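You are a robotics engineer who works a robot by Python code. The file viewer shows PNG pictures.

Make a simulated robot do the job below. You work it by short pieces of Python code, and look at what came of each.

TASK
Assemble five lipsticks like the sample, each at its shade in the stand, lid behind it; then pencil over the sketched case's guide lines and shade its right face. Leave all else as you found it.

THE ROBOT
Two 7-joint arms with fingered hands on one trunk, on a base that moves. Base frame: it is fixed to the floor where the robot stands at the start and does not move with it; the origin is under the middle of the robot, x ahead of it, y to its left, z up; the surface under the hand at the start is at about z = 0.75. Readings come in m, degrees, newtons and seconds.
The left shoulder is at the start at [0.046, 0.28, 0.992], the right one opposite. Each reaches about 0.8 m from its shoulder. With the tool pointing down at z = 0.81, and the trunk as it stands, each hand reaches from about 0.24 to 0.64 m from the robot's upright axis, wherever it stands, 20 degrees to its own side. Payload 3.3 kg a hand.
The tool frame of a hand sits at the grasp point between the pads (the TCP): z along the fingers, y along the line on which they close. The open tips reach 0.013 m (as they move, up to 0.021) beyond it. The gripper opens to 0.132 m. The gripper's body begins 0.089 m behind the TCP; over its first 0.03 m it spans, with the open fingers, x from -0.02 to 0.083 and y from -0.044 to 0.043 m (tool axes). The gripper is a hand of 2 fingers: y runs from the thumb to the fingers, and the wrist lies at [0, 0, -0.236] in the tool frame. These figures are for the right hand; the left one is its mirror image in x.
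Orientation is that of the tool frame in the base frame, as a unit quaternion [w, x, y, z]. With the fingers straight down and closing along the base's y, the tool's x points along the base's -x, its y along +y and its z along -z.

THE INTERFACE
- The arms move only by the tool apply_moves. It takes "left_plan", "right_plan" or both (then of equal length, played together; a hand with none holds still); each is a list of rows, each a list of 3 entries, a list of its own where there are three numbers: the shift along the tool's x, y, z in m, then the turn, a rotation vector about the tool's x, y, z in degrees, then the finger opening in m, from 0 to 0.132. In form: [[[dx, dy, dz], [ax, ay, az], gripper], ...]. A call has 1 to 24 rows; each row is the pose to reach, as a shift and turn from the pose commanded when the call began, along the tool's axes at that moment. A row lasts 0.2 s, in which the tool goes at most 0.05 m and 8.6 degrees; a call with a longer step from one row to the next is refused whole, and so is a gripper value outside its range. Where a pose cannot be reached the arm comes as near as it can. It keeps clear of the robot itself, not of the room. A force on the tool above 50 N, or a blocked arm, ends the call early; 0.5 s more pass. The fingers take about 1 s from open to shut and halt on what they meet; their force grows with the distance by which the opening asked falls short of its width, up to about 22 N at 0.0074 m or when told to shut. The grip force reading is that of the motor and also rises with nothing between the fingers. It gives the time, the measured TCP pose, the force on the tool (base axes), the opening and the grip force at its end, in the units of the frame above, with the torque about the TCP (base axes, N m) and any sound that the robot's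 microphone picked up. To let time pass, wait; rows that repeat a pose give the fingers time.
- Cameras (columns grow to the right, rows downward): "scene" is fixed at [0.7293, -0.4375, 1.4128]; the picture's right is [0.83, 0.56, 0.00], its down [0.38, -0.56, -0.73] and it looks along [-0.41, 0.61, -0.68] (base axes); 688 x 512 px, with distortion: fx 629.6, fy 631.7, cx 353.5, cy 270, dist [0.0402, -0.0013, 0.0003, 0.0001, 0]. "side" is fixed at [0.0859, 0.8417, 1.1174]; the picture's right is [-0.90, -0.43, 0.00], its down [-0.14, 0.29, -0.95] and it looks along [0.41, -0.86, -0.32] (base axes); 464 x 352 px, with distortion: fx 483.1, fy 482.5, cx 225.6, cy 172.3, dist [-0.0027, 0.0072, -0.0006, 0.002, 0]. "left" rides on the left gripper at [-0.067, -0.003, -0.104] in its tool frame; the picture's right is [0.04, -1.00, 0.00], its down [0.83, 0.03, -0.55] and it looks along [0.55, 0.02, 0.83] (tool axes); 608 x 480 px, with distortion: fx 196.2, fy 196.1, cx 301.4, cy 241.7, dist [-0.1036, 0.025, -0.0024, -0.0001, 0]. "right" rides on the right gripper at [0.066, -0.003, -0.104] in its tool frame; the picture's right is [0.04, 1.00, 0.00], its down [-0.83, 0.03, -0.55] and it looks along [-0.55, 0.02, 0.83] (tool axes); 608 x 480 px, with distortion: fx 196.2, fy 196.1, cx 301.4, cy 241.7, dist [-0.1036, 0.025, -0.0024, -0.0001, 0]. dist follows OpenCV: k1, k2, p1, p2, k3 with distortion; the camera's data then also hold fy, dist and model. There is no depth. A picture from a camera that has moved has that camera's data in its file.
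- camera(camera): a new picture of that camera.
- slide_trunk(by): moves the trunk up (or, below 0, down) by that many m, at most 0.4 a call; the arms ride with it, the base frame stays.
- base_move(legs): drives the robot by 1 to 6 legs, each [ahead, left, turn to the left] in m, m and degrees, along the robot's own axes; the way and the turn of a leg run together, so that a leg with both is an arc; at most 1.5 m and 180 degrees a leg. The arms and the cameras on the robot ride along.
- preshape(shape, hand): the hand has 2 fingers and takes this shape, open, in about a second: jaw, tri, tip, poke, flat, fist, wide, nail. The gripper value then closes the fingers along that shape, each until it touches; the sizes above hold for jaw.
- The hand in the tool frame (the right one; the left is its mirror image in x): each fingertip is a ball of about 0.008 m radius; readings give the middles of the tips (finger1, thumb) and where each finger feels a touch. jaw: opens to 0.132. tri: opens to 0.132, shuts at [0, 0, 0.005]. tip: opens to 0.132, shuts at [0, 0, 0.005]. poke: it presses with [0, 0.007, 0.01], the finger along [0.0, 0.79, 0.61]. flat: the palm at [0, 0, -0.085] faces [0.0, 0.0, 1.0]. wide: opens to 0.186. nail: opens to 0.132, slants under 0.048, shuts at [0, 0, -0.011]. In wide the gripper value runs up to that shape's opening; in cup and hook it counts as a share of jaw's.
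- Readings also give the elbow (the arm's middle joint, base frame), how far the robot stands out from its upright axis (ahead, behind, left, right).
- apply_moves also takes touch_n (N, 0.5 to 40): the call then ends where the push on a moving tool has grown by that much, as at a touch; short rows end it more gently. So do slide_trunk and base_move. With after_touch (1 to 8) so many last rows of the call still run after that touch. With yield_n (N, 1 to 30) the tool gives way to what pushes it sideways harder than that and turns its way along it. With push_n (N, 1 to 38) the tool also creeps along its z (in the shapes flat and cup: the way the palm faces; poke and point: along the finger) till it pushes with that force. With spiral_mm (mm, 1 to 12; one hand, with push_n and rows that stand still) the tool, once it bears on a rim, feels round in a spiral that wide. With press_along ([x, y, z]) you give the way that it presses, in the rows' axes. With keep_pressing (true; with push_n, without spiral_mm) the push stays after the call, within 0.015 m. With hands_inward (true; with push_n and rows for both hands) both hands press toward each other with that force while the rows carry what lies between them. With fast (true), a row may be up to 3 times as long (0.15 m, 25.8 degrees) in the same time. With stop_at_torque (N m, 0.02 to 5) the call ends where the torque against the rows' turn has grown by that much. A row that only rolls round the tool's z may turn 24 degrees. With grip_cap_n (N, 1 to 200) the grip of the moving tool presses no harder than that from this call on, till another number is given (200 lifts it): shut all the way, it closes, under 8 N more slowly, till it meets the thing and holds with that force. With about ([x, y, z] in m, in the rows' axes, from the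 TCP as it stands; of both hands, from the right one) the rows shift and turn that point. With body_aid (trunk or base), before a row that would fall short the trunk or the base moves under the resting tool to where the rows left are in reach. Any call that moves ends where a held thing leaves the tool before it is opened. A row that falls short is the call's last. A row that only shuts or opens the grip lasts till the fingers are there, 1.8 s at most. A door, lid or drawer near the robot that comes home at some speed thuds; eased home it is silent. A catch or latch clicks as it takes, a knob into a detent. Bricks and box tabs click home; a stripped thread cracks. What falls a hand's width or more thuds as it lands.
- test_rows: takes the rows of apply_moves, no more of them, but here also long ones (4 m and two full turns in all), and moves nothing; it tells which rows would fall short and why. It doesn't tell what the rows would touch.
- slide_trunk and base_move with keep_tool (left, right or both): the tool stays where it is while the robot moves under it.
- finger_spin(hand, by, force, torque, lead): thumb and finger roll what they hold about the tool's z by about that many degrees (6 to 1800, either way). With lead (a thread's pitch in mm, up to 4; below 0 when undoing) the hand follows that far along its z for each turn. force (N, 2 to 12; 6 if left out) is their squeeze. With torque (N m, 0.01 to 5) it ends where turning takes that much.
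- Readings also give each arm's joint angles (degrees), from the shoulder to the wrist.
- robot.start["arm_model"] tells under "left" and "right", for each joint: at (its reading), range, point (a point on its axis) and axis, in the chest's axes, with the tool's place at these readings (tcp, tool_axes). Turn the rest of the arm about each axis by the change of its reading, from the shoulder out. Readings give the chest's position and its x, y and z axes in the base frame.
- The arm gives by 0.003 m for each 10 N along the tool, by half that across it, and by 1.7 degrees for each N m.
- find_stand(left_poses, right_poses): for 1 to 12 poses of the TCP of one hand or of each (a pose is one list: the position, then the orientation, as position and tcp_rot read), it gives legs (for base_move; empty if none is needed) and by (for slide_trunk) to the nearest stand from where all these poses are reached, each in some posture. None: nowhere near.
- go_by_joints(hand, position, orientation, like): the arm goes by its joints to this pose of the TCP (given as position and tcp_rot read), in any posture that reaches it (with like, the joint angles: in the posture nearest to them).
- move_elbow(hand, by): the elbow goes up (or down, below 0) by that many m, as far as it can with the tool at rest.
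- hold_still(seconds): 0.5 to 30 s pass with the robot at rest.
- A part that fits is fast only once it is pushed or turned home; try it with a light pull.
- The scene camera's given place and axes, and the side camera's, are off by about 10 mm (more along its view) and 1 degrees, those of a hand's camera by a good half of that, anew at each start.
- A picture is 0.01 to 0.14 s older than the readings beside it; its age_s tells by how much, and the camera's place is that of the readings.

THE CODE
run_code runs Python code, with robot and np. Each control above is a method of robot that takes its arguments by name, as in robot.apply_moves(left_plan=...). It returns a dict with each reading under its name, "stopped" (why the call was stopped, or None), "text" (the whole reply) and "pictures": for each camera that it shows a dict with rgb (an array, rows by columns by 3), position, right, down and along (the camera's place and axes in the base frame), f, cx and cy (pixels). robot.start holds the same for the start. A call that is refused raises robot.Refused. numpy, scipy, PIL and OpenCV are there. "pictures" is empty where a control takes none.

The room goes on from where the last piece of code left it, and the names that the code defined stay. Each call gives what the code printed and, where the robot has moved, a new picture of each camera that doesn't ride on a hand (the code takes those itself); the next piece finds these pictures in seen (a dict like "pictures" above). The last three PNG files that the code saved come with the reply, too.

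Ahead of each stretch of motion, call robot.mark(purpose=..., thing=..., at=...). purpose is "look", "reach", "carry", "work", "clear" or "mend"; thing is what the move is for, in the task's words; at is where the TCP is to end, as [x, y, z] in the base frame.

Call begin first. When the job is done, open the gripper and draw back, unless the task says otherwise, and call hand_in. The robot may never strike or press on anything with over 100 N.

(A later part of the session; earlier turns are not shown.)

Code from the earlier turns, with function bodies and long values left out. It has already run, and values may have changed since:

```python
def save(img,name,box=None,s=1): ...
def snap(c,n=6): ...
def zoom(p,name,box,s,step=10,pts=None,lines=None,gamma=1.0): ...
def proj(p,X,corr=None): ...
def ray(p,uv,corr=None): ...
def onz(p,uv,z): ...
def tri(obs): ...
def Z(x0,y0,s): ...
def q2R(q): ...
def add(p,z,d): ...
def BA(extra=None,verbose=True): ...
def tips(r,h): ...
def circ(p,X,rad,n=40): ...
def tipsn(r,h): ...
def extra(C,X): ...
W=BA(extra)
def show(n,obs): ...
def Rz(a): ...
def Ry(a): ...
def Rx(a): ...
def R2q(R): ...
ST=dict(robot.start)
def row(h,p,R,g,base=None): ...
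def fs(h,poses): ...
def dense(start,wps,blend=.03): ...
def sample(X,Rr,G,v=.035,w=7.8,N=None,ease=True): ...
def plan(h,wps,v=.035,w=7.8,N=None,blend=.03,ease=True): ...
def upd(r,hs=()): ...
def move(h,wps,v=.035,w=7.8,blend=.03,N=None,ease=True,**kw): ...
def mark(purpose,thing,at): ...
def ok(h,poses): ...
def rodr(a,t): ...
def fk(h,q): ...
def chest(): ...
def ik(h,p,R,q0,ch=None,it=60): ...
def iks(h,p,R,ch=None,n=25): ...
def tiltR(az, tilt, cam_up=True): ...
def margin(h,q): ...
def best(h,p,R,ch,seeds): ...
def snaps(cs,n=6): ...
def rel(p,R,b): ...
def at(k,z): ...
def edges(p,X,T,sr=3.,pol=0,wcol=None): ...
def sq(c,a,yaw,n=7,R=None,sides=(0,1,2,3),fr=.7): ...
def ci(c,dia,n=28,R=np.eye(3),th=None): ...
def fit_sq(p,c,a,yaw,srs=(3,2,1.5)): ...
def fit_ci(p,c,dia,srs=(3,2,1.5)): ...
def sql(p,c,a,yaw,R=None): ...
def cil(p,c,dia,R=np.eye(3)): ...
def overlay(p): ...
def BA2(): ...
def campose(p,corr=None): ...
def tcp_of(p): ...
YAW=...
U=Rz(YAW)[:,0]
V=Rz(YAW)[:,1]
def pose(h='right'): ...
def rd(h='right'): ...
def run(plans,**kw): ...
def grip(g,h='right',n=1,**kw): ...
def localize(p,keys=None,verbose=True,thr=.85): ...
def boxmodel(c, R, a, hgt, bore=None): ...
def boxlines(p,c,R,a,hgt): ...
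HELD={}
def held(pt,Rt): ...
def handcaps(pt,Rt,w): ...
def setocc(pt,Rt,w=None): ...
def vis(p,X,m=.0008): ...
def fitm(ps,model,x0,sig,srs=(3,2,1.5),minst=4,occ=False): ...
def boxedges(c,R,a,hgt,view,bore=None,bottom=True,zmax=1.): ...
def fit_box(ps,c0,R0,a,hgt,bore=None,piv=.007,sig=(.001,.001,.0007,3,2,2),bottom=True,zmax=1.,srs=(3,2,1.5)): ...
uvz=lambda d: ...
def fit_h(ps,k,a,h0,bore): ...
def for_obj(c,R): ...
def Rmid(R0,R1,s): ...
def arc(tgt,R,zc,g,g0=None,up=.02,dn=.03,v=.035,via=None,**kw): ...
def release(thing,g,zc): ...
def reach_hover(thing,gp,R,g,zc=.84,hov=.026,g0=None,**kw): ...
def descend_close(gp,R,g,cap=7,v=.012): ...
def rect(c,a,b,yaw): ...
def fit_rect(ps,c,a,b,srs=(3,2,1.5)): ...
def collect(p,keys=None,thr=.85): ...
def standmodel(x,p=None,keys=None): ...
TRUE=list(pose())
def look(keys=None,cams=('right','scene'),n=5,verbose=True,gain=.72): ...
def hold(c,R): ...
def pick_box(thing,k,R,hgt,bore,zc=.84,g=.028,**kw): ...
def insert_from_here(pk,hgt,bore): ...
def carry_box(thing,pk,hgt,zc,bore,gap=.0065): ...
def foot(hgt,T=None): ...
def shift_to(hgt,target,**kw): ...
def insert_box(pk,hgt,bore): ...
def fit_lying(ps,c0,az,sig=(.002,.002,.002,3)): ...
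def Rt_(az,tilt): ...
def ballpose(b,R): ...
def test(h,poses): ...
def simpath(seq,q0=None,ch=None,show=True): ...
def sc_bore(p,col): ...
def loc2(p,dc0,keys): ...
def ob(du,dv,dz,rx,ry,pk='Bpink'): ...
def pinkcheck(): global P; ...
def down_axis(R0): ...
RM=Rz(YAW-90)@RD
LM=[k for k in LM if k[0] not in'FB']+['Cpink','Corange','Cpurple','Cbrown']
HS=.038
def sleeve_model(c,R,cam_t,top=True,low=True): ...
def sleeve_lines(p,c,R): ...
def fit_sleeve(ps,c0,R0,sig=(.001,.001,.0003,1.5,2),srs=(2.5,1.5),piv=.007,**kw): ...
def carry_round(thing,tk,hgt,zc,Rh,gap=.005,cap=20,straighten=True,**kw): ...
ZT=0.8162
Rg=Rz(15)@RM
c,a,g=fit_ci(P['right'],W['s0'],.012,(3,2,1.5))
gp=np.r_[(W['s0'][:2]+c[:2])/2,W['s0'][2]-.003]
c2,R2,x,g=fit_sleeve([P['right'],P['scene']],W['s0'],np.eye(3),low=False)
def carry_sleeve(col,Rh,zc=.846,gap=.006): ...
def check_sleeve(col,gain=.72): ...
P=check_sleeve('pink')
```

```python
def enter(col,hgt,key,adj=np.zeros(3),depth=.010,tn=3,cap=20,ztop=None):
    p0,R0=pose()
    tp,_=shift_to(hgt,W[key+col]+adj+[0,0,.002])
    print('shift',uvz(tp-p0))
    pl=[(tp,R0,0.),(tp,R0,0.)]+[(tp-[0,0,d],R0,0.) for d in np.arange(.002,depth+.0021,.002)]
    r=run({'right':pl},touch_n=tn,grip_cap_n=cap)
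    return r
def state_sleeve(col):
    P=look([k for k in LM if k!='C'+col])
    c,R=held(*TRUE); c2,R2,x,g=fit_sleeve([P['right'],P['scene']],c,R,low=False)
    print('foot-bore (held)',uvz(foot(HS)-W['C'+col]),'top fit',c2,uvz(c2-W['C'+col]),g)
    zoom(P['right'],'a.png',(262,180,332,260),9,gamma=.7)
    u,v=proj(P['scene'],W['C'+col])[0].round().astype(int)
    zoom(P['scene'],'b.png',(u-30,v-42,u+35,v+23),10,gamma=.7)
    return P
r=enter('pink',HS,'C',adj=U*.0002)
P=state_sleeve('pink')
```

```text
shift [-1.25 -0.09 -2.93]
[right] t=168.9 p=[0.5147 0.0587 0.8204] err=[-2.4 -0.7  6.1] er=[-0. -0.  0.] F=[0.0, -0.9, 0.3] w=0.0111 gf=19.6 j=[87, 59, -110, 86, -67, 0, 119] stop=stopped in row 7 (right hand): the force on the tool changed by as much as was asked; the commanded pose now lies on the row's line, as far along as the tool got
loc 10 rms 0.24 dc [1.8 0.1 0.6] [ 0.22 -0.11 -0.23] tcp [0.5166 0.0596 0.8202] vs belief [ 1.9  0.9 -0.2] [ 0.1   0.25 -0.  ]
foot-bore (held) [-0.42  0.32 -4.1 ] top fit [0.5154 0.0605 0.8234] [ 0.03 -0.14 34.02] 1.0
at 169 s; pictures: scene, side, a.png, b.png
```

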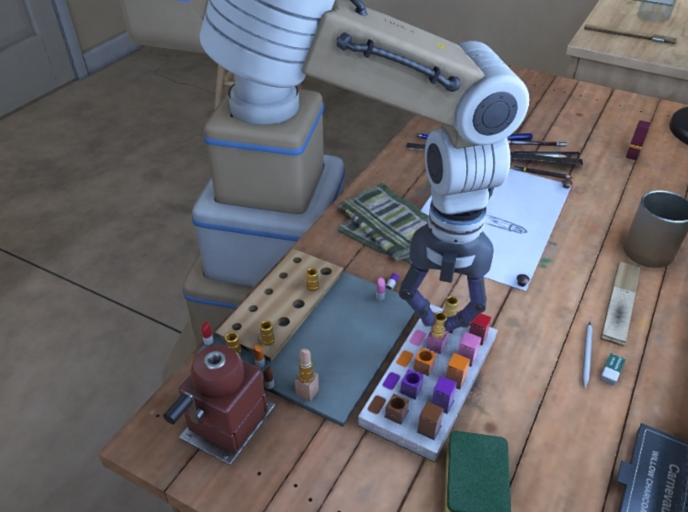

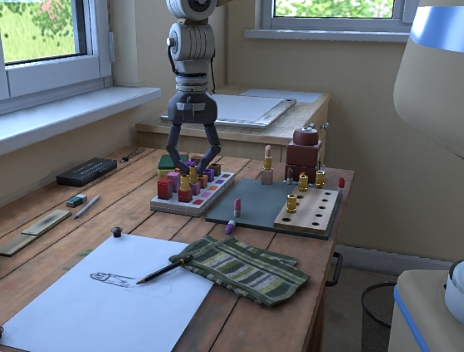

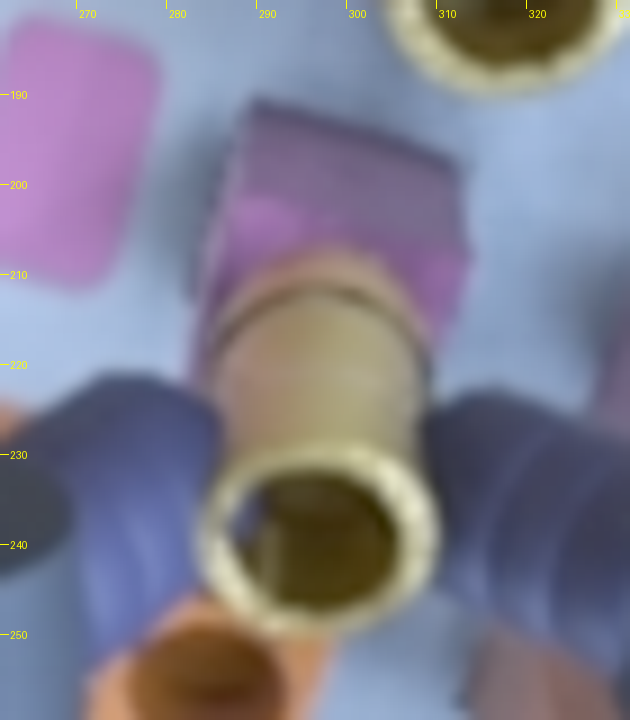

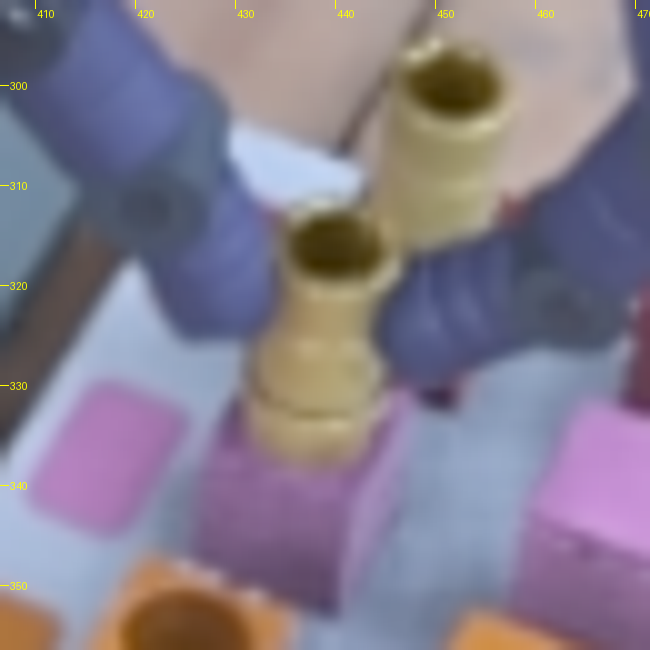

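```python
def press(thing,n=9,f=13,cap=20,d=.007):
    p0,R0=pose()
    mark('work',thing,p0-[0,0,d])
    r=run({'right':[(p0,R0,0.)]*n},push_n=f,press_along=down_axis(R0),grip_cap_n=cap)
    print('mean',r['right_mean force']); return r
r=press('press the gold sleeve home in the pink case')
P=state_sleeve('pink')
```

```text
>> heard: snap
[right] t=170.9 p=[0.5163 0.0606 0.8131] err=[ 0.2  1.3 -7.1] er=[-0.1 -0.2  0. ] F=[-1.2, -1.9, 13.2] w=0.0116 gf=19.7 j=[85, 58, -110, 85, -65, 0, 118] stop=None
mean [-0.6, -1.05, 7.68]
loc 9 rms 0.27 dc [0.9 0.7 0.7] [ 0.2  -0.25 -0.18] tcp [0.5169 0.0599 0.8119] vs belief [ 0.6 -0.7 -1.2] [ 0.15  0.26 -0.02]
foot-bore (held) [ -0.02   0.67 -12.37] top fit [0.5158 0.0612 0.8166] [ 0.51  0.43 27.15] 1.0
at 171 s; pictures: scene, side, a.png, b.png
```

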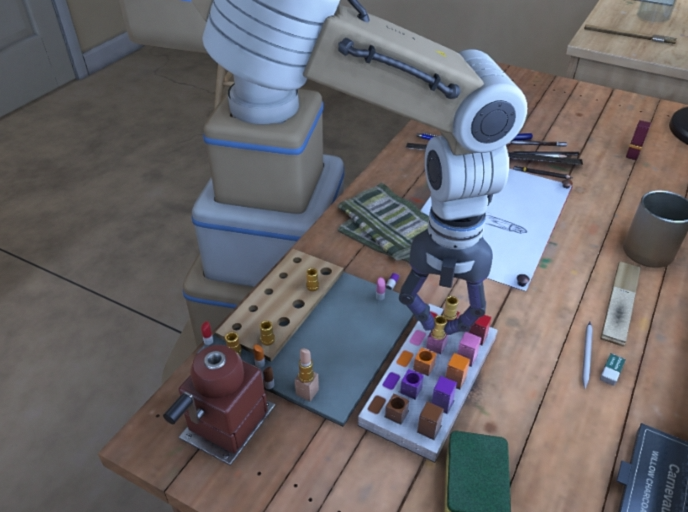

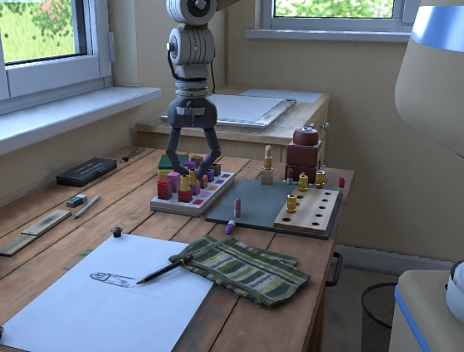

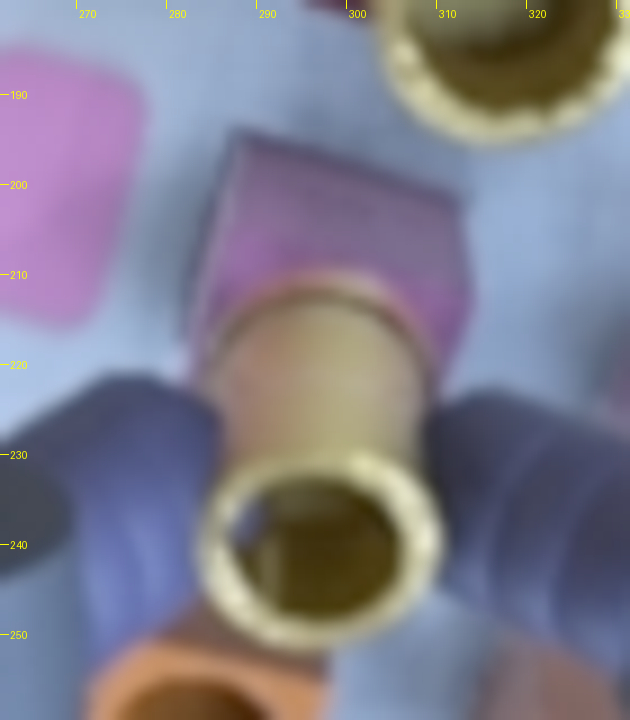

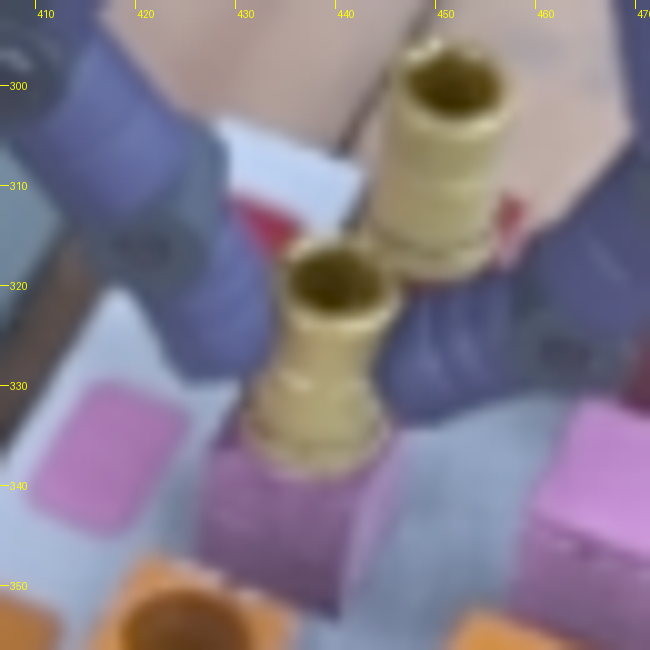

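```python
LM.remove('Cpink'); W['Tpink']=np.r_[0.5157,0.061,ZT]
def pre_check(k):
    ps=snaps(('scene',),6)['scene']; c,a,g=fit_ci(ps,W[k],.012,(2,1.5)); print('scene',k,uvz(c-W[k]),round(a,4),g); return np.linalg.norm(c-W[k])<.002 and g>.7
assert pre_check('s1')
gp=W['s1']-[0,0,.003]; p0,R0=pose()
t=test('right',[(np.r_[p0[:2],.842],R0),(np.r_[gp[:2],.842],Rg),(gp,Rg),(np.r_[gp[:2],.846],Rg),(at('Corange',.846),Rg)]); print(t); assert 'every' in t
release('gold sleeve in the pink case',.022,.84)
reach_hover('gold sleeve',gp+[.001,0,0],Rg,.026,zc=.842,hov=.028,g0=.022)
P=look()
c,a,g=fit_ci(P['right'],W['s1'],.012,(3,2,1.5)); print(uvz(c-W['s1']),a,g)
zoom(P['right'],'a.png',(200,130,400,300),4,lines=[cil(P['right'],W[k],.012) for k in ('s1','s4','sT')])
```

```text
scene s1 [ 0.23 -0.71  0.  ] 0.0121 0.9642857142857143
every row is in reach
[right] t=172.9 p=[0.5172 0.0599 0.8138] err=[ 0.4 -0.2  1.6] er=[-0.1 -0.2  0. ] F=[0.0, 0.2, -0.8] w=0.0221 gf=0.0 j=[85, 59, -109, 85, -66, -1, 119] stop=None
[right] t=175.2 p=[0.318  0.0548 0.8165] err=[ 0.3  0.  -4.3] er=[ 0.1 -0.5  0. ] F=[0.6, 0.6, 0.4] w=0.0264 gf=0.1 j=[81, 76, -115, 137, -66, -27, 148] stop=None
loc 5 rms 0.11 dc [1.  0.1 0.3] [-0.01 -0.14  0.  ] tcp [0.3186 0.0532 0.8165] vs belief [ 0.6 -1.6 -0. ] [-0.26  0.13 -0.06]
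[ 0.38 -0.28  0.  ] 0.012278482688969911 1.0
at 175 s; pictures: scene, side, a.png
```

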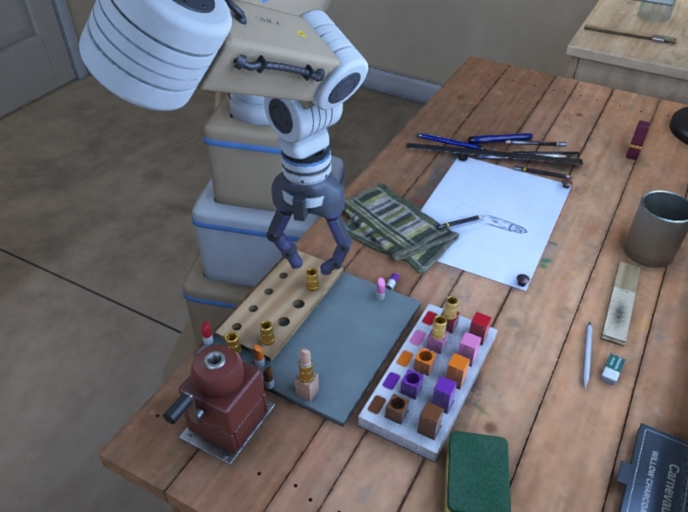

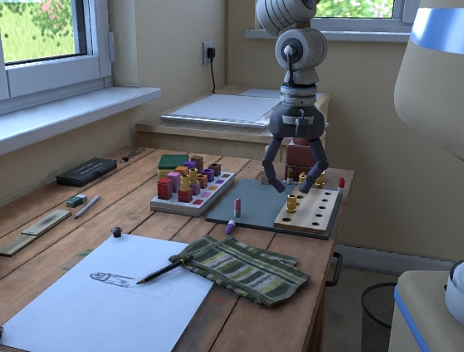

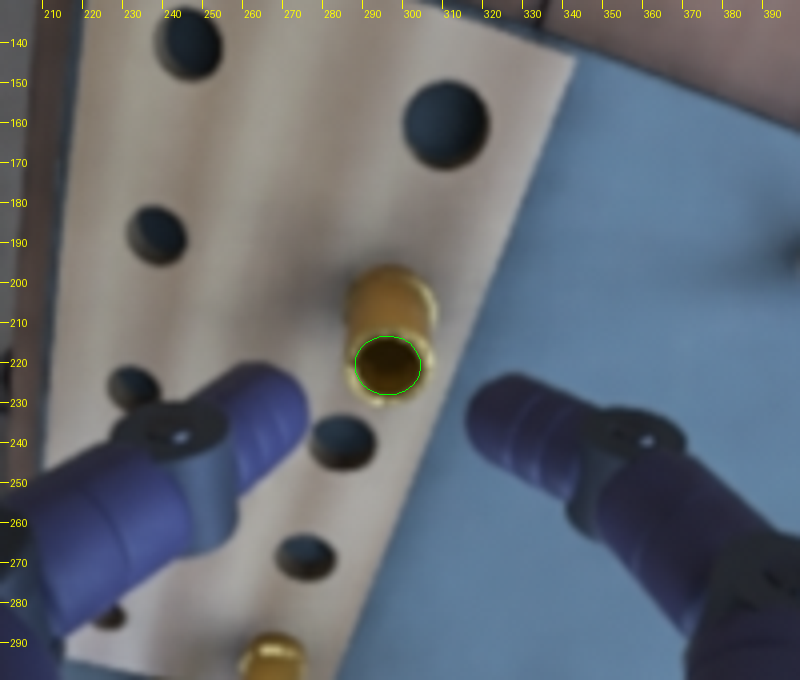

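```python
def take_sleeve(k,c,Rg,g=.026,dz=-.003):
    gp=np.r_[(W[k][:2]+c[:2])/2,W[k][2]+dz]
    descend_close(gp,Rg,g,cap=7)
    P=look(gain=.6)
    c2,R2,x,gd=fit_sleeve([P['right'],P['scene']],W[k],np.eye(3),low=False); print(uvz(c2-W[k]),x,gd)
    hold(c2,np.eye(3)); print(HELD['c']*1000, ST['right_touch'])
    zoom(P['right'],'c.png',(250,180,350,280),7,lines=sleeve_lines(P['right'],c2,np.eye(3)),gamma=.7)
    return .0095<ST['right_gripper_width']<.0135 and abs(HELD['c'][0])<.002
ok=take_sleeve('s1',c,Rg)
if ok:
    carry_sleeve('orange',Rg)
    P=check_sleeve('orange')
```

```text
[right] t=177.6 p=[0.316  0.0553 0.7934] err=[-0.9  0.6  0.6] er=[-0.2 -0.   0. ] F=[0.4, 0.5, -0.5] w=0.0131 gf=7.0 j=[76, 73, -116, 133, -61, -30, 145] stop=None
loc 7 rms 0.24 dc [2.1 0.4 0.6] [ 0.1  -0.2  -0.09] tcp [0.3172 0.0556 0.7936] vs belief [0.3 0.9 0.8] [-0.18  0.15 -0.01]
[ 1.26 -0.21  0.05] [ 0.0014 -0.0001  0.0001 -0.3262 -0.8401] 1.0
[-1.1147  0.3634 -2.2174] [[0.0, 0.0091, 0.0059], [-0.0001, -0.0066, 0.0048]]
[right] t=179.9 p=[0.5164 0.0189 0.8316] err=[-2.6 -3.   0.4] er=[-0.1 -0.1  0. ] F=[0.0, 0.4, -0.1] w=0.0129 gf=20.1 j=[85, 65, -106, 85, -69, -1, 113] stop=None
loc 7 rms 0.23 dc [ 0.5  0.2 -0.2] [ 0.14 -0.01 -0.08] tcp [0.5174 0.021  0.8302] vs belief [-1.7 -0.8 -1. ] [0.01 0.21 0.11]
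fit [-0.02  0.17 -0.02] [0.16 2.09] 0.979381443298969
foot-bore [-2.99 -0.23  5.03] axis [ 36.59 -10.11 999.28]
at 180 s; pictures: scene, side, c.png, a.png, b.png
```

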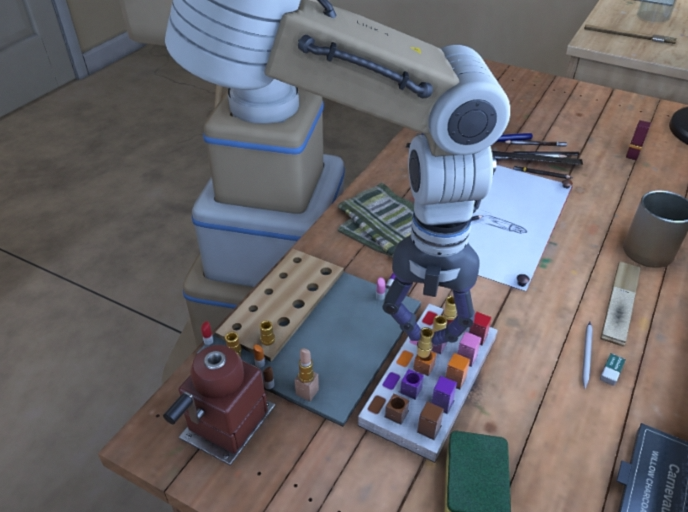

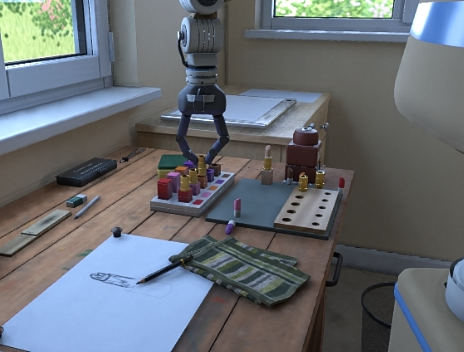

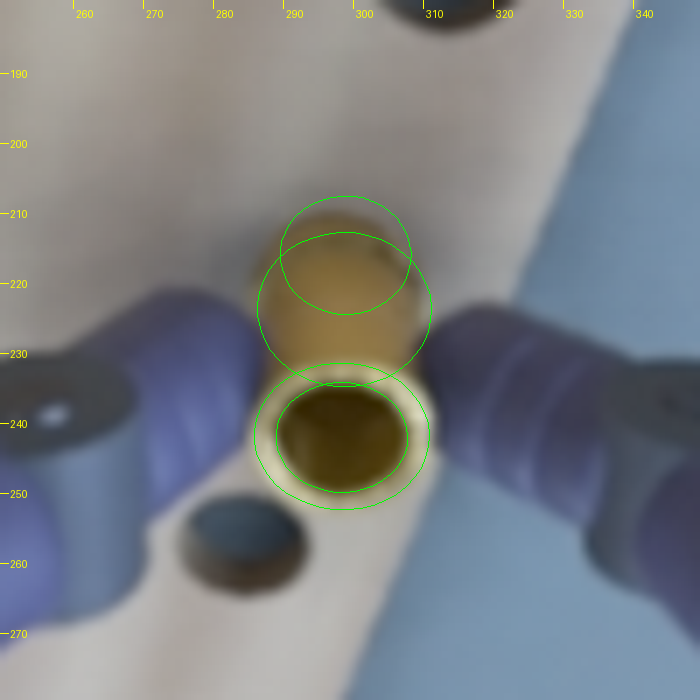

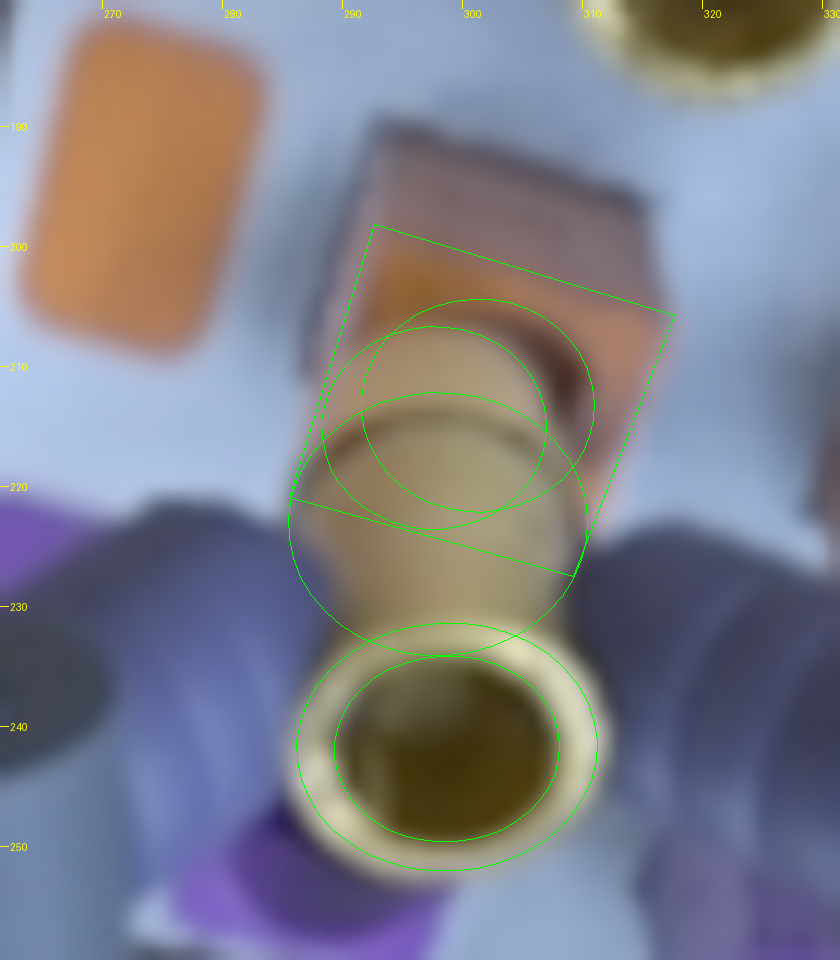

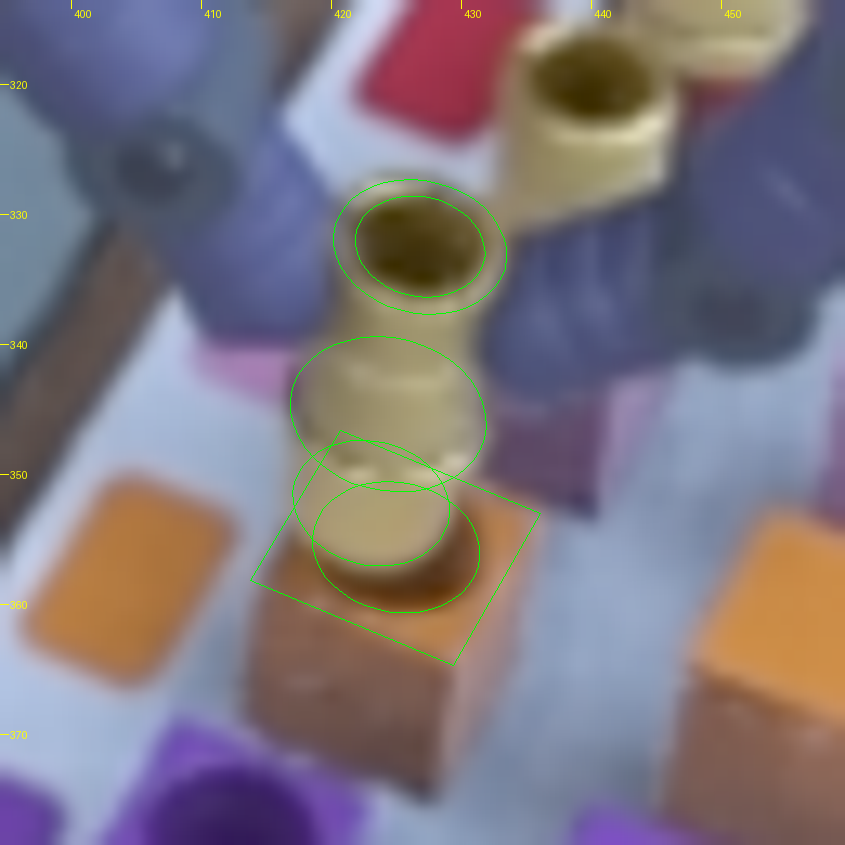

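```python
r=enter('orange',HS,'C',adj=-U*.0002)
P=state_sleeve('orange')
```

```text
shift [ 2.26  0.06 -3.3 ]
[right] t=181.8 p=[0.5192 0.0218 0.8201] err=[-0.9  0.2  4.9] er=[-0.3 -0.2 -0.1] F=[-0.3, -0.2, -0.6] w=0.013 gf=19.3 j=[84, 64, -106, 84, -67, -1, 112] stop=stopped in row 7 (right hand): the force on the tool changed by as much as was asked; the commanded pose now lies on the row's line, as far along as the tool got
loc 8 rms 0.16 dc [2.2 0.3 0.2] [ 0.49 -0.32 -0.16] tcp [0.5197 0.0224 0.82  ] vs belief [ 0.5  0.6 -0.1] [0.47 0.41 0.01]
foot-bore (held) [-0.55  0.93 -5.22] top fit [0.5203 0.0224 0.8232] [ 0.53  1.24 33.83] 1.0
at 182 s; pictures: scene, side, a.png, b.png
```

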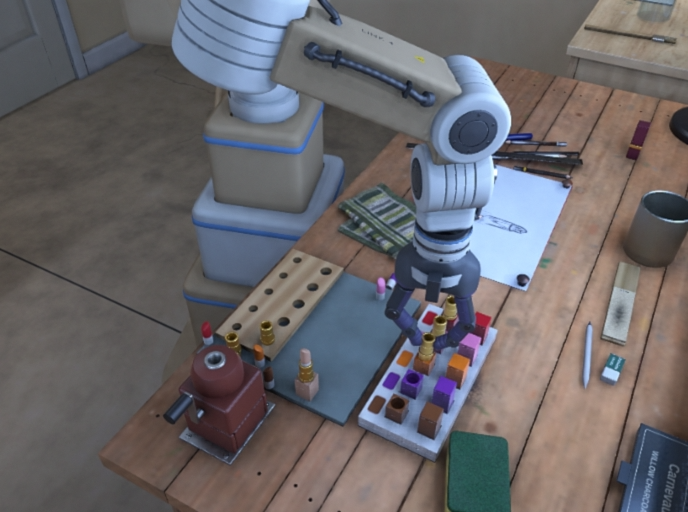

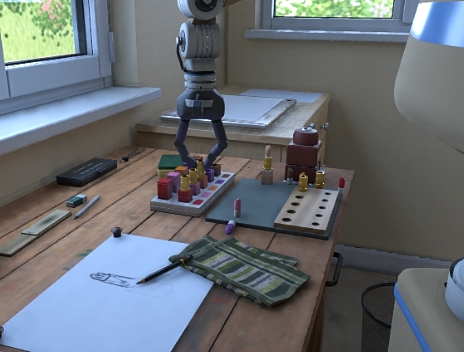

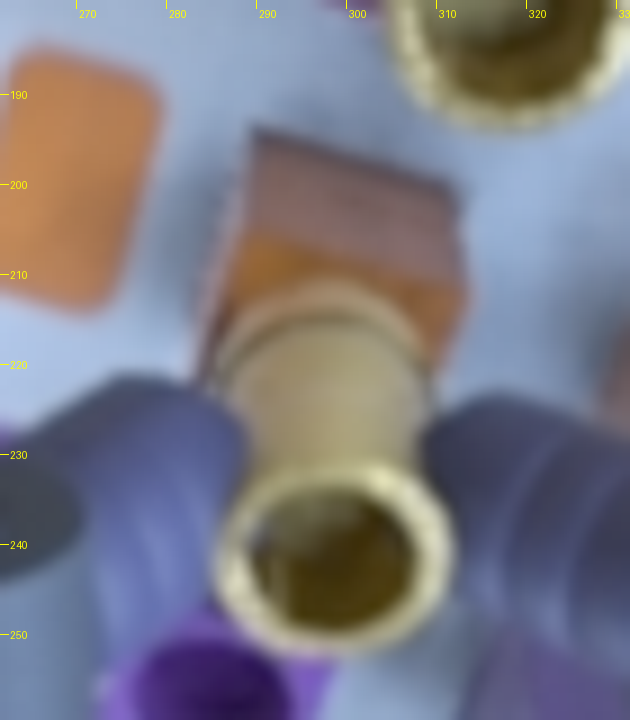

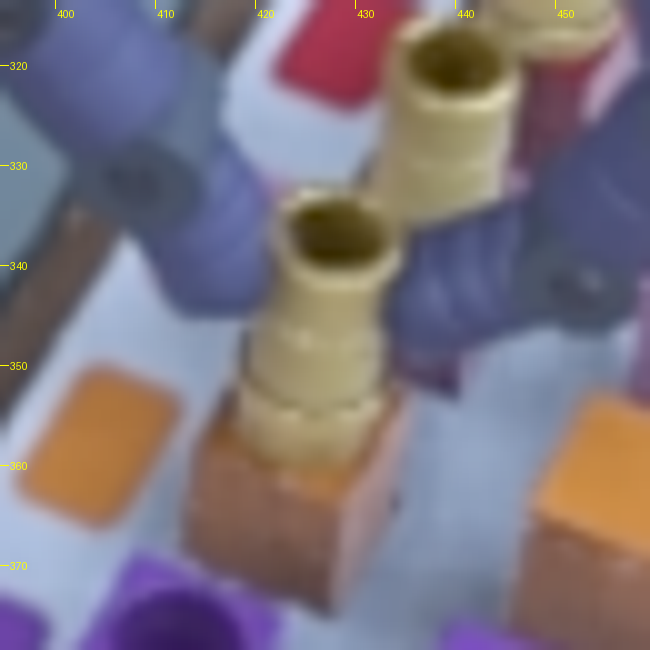

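```python
def press(thing,n=9,f=13,cap=20,d=.007,lat=np.zeros(3)):
    p0,R0=pose()
    mark('work',thing,p0-[0,0,d]+lat)
    r=run({'right':[(p0+lat*min(1,(i+1)/2),R0,0.) for i in range(n)]},push_n=f,press_along=down_axis(R0),grip_cap_n=cap)
    print('mean',r.get('right_mean force')); return r
r=press('press the gold sleeve home in the orange case',lat=-V*.001-U*.0004)
P=state_sleeve('orange')
```

```text
>> heard: snap
[right] t=183.8 p=[0.5195 0.0236 0.8142] err=[ 0.2  2.4 -5.8] er=[-0.1 -0.4 -0.1] F=[-1.5, -0.6, 12.4] w=0.0138 gf=20.0 j=[82, 63, -106, 82, -66, -1, 112] stop=None
mean [-0.11, -0.19, 8.58]
loc 7 rms 0.21 dc [2.  0.  1.2] [ 0.28 -0.3  -0.15] tcp [0.5197 0.0225 0.8126] vs belief [ 0.2 -1.1 -1.6] [0.16 0.29 0.07]
foot-bore (held) [ -0.39   0.96 -12.54] top fit [0.5203 0.0216 0.8164] [ 0.46  0.51 27.03] 1.0
at 184 s; pictures: scene, side, a.png, b.png
```

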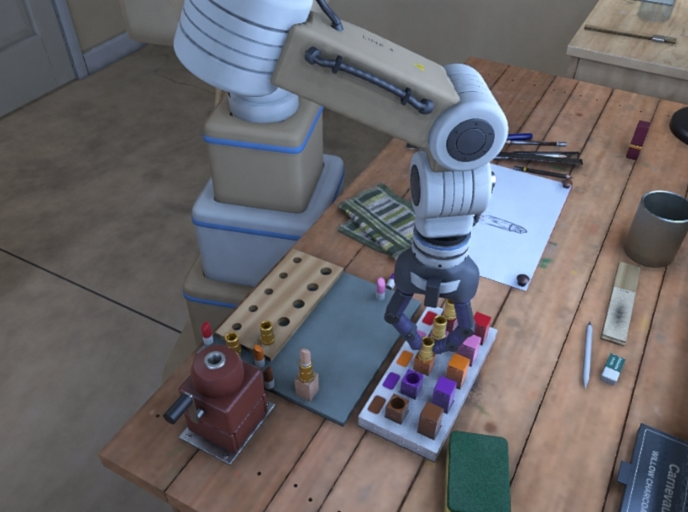

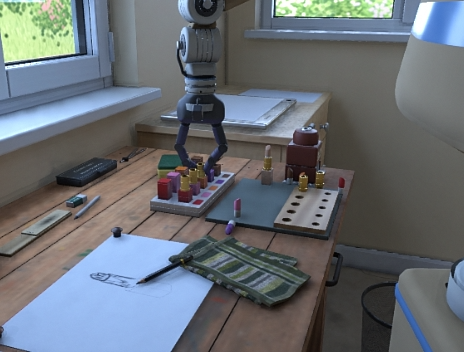

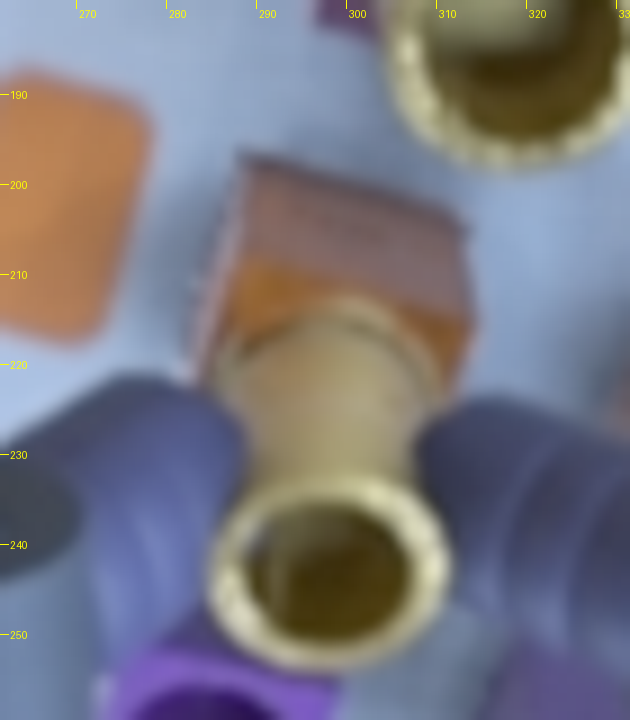

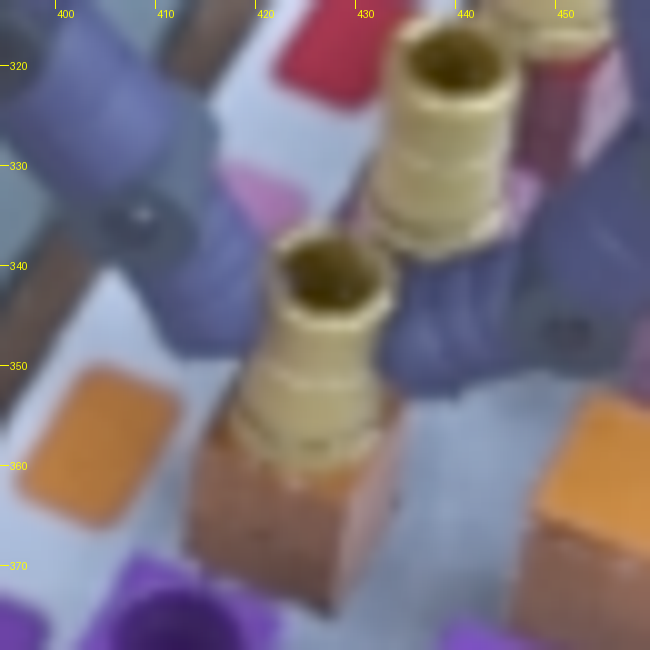

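```python
LM.remove('Corange'); W['Torange']=np.r_[0.5202,0.0214,ZT]
assert pre_check('s4')
gp=W['s4']-[0,0,.003]; p0,R0=pose()
t=test('right',[(np.r_[p0[:2],.842],R0),(np.r_[gp[:2],.842],Rg),(gp,Rg),(np.r_[gp[:2],.846],Rg),(at('Cpurple',.846),Rg)]); print(t); assert 'every' in t
release('gold sleeve in the orange case',.023,.84)
reach_hover('gold sleeve',gp,Rg,.026,zc=.842,hov=.028,g0=.023)
P=look()
c,a,g=fit_ci(P['right'],W['s4'],.012,(3,2,1.5)); print(uvz(c-W['s4']),a,g)
zoom(P['right'],'a.png',(170,130,470,330),4,lines=[cil(P['right'],W[k],.012) for k in ('s4','sT')])
```

```text
scene s4 [-0.34 -0.33  0.  ] 0.0118 0.9285714285714286
every row is in reach
[right] t=185.8 p=[0.5186 0.0217 0.8131] err=[-1.1 -1.1  0. ] er=[-0.1 -0.  -0.1] F=[-0.6, 0.3, -0.8] w=0.0235 gf=0.0 j=[82, 63, -106, 82, -66, -1, 112] stop=None
[right] t=188.0 p=[ 0.3278 -0.0589  0.8156] err=[-2.1 -0.3 -5.1] er=[-0.2 -0.   0.2] F=[0.3, -0.9, -0.4] w=0.0243 gf=0.1 j=[76, 99, -110, 125, -59, -18, 112] stop=None
loc 9 rms 0.24 dc [1.9 0.7 0.5] [ 0.17 -0.04 -0.11] tcp [ 0.3297 -0.0589  0.8157] vs belief [1.9 0.  0.1] [ 0.14  0.12 -0.15]
[-0.33  0.11  0.  ] 0.012065396726537293 1.0
at 188 s; pictures: scene, side, a.png
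```

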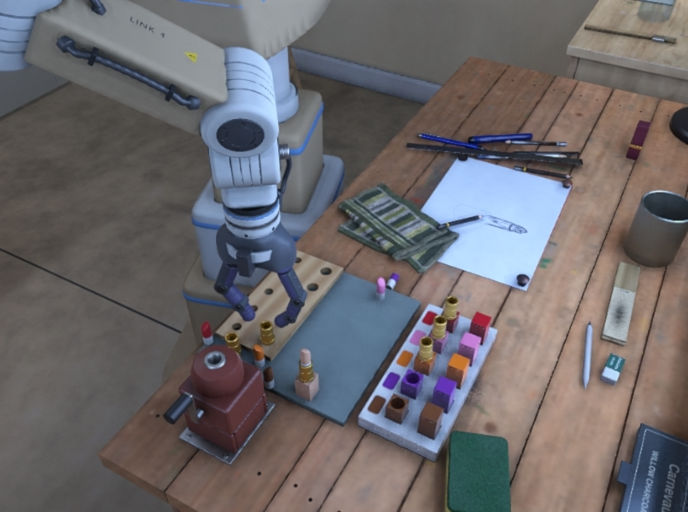

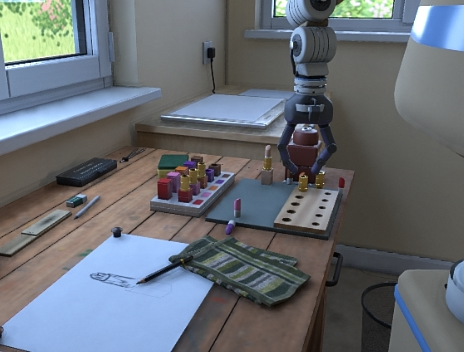

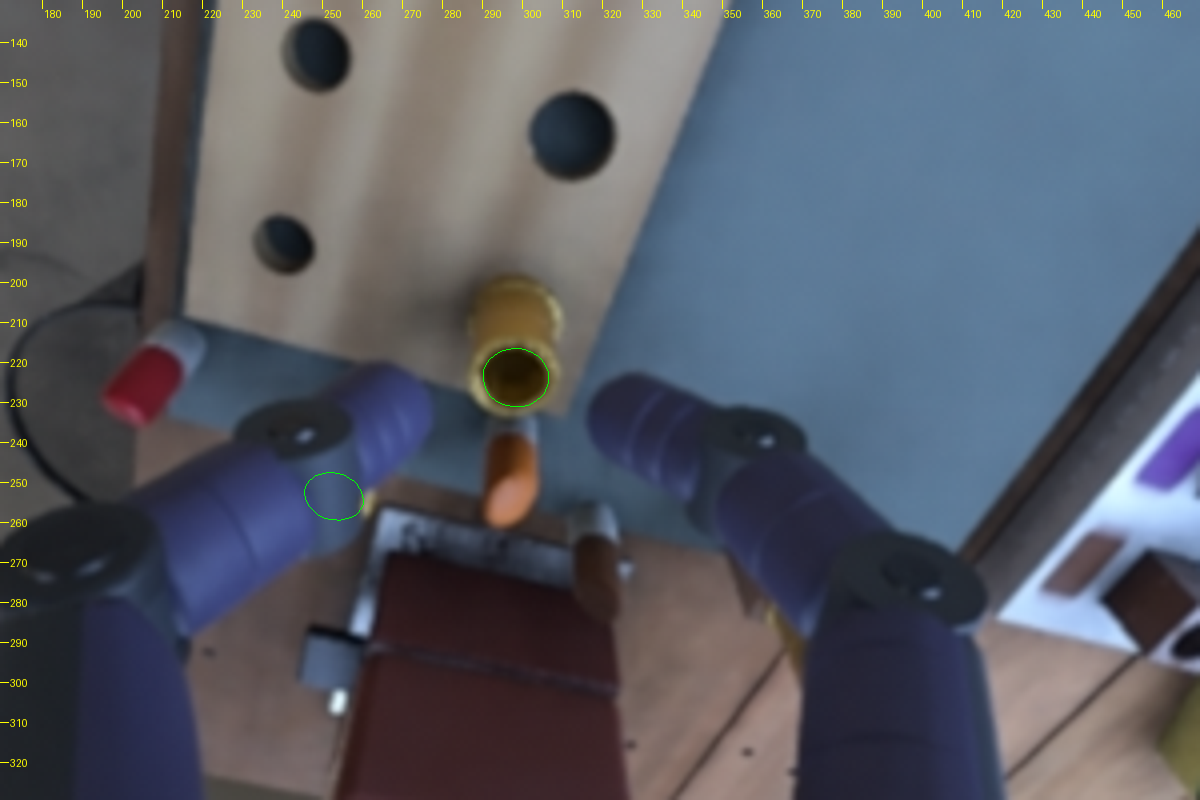

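```python
PB1=P
ok=take_sleeve('s4',c,Rg,dz=-.0035)
PB2=look(gain=0,verbose=False)
if ok:
    carry_sleeve('purple',Rg)
    P=check_sleeve('purple')
```

```text
[right] t=190.2 p=[ 0.3292 -0.0599  0.7925] err=[-0.5 -1.3  0.3] er=[-0.2 -0.   0. ] F=[-0.1, 1.0, 0.7] w=0.0121 gf=6.6 j=[73, 96, -114, 121, -52, -19, 110] stop=None
loc 9 rms 0.24 dc [2.1 0.8 0.4] [ 0.31 -0.08 -0.05] tcp [ 0.3307 -0.0602  0.792 ] vs belief [ 1.  -1.6 -0.2] [ 0.09  0.15 -0.01]
[1.18 0.3  0.61] [ 0.0011  0.0004  0.0006 -0.3086  0.0883] 1.0
[ 1.791   1.0087 -4.2843] [[-0.0001, 0.0087, 0.0055], [0.0012, -0.0067, 0.0048]]
[right] t=192.4 p=[ 0.5235 -0.0199  0.8311] err=[-0.4 -0.2  2. ] er=[0.1 0.1 0.1] F=[-0.3, -1.0, 0.0] w=0.0109 gf=9.0 j=[82, 68, -103, 79, -69, 1, 104] stop=None
loc 4 rms 0.08 dc [ 0.8  0.1 -1.1] [ 0.05  0.   -0.02] tcp [ 0.524  -0.0188  0.8309] vs belief [0.1 1.  1.8] [0.1  0.03 0.15]
fit [-0.73 -0.28 -1.94] [1.27 1.03] 0.9222222222222223
foot-bore [-1.02  1.56  5.9 ] axis [ 13.53 -23.87 999.62]
at 192 s; pictures: scene, side, c.png, a.png, b.png
```

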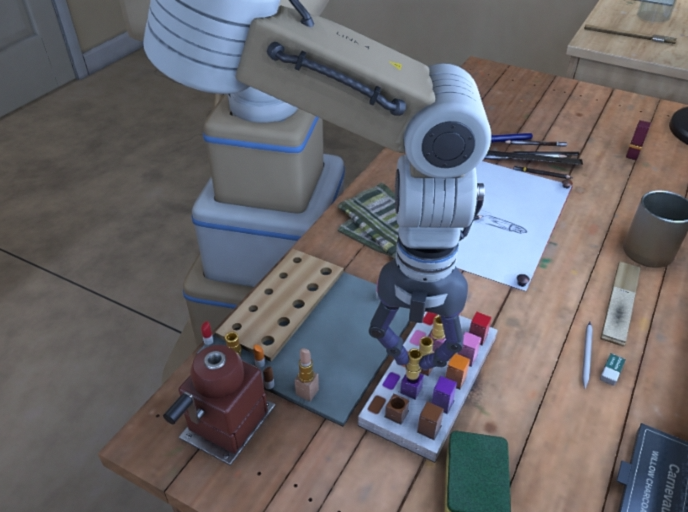

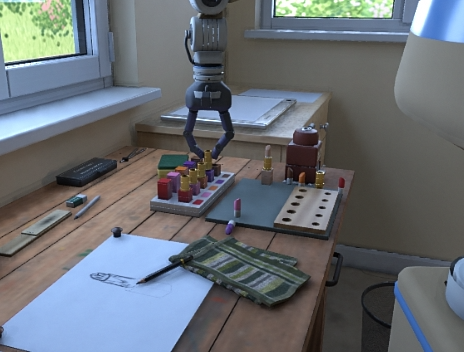

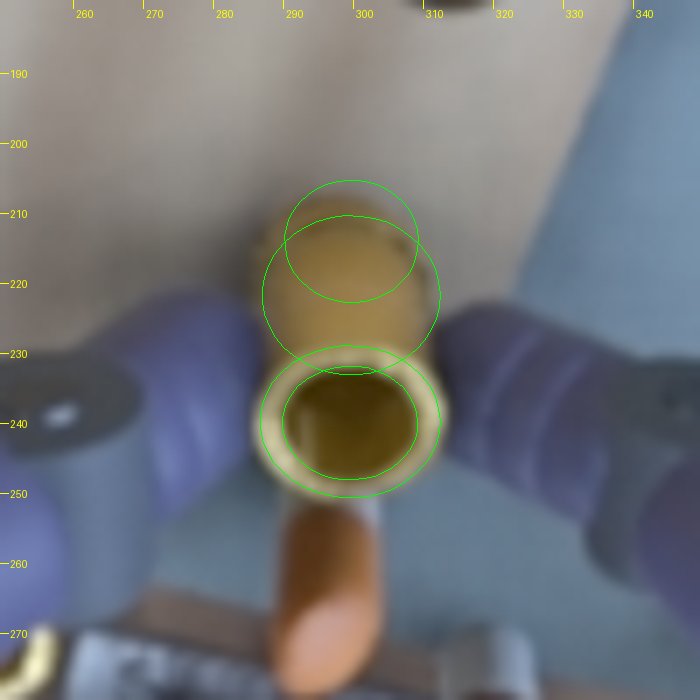

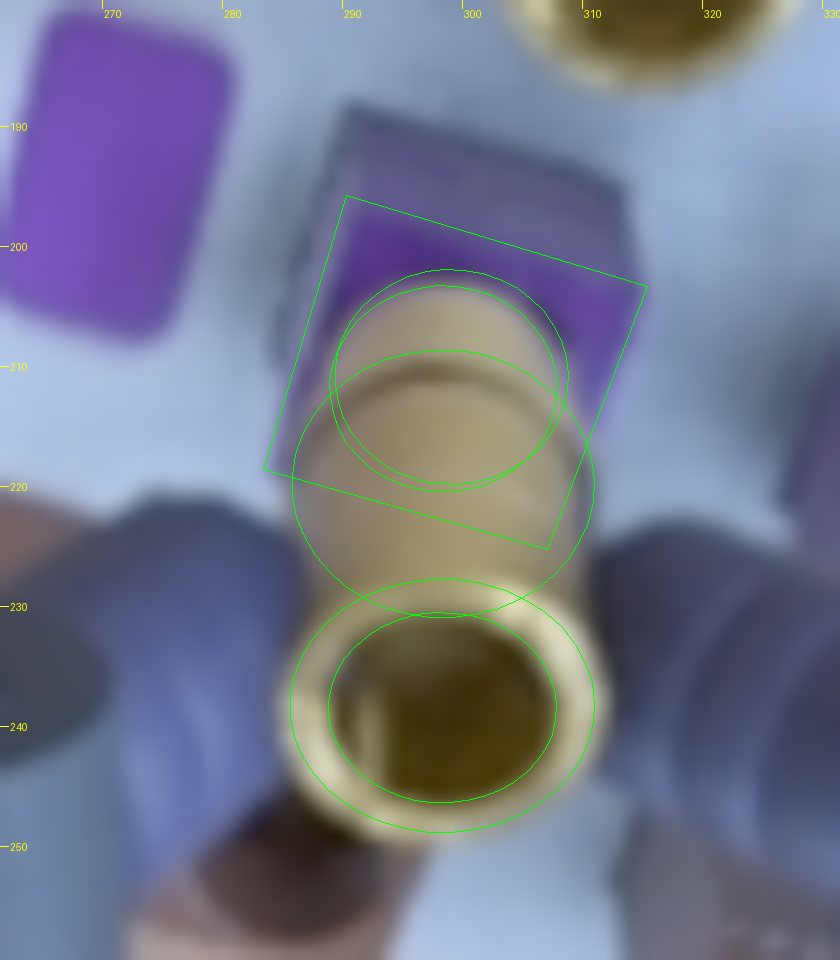

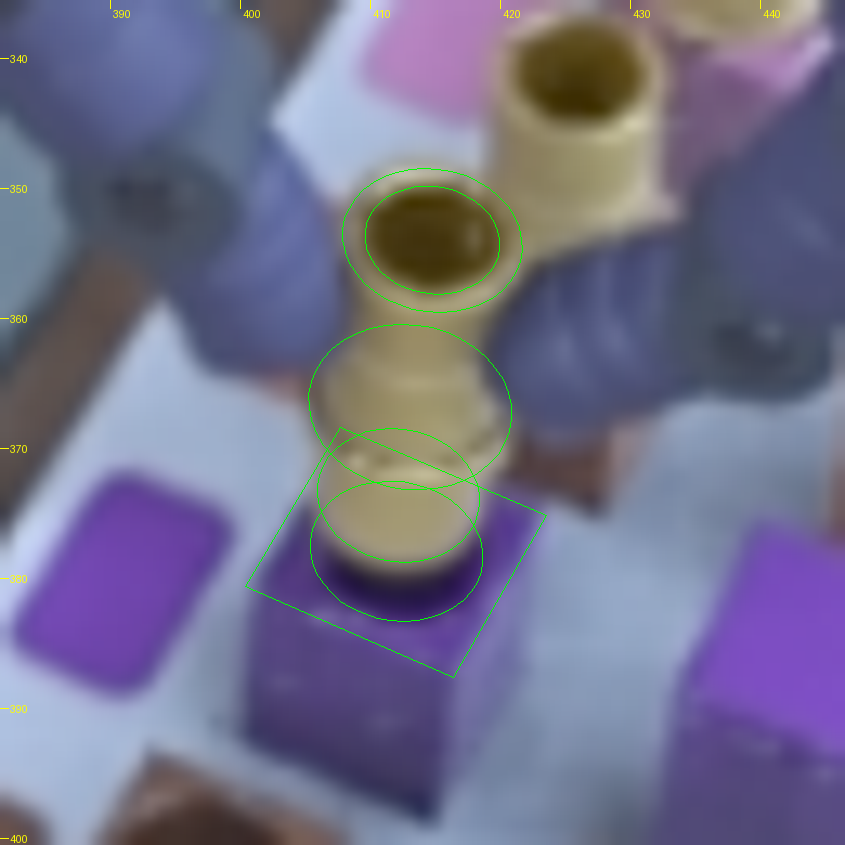

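```python
r=enter('purple',HS,'C',adj=-V*.0002,depth=.008)
P=state_sleeve('purple')
```

```text
shift [ 1.08 -1.47 -3.39]
[right] t=194.3 p=[ 0.5239 -0.0219  0.82  ] err=[-1.3 -1.5  3. ] er=[ 0.1 -0.2 -0. ] F=[0.7, -0.1, -0.2] w=0.0114 gf=12.9 j=[81, 67, -103, 78, -67, 1, 103] stop=stopped in row 7 (right hand): the force on the tool changed by as much as was asked; the commanded pose now lies on the row's line, as far along as the tool got
loc 4 rms 0.1 dc [ 0.1 -0.9 -1.2] [0.14 0.04 0.  ] tcp [ 0.525  -0.0213  0.8207] vs belief [1.1 0.6 0.7] [-0.01  0.11  0.03]
foot-bore (held) [-0.2  -1.12 -4.31] top fit [ 0.5247 -0.0197  0.8238] [ 0.25 -1.96 34.43] 0.9777777777777777
at 194 s; pictures: scene, side, a.png, b.png
```

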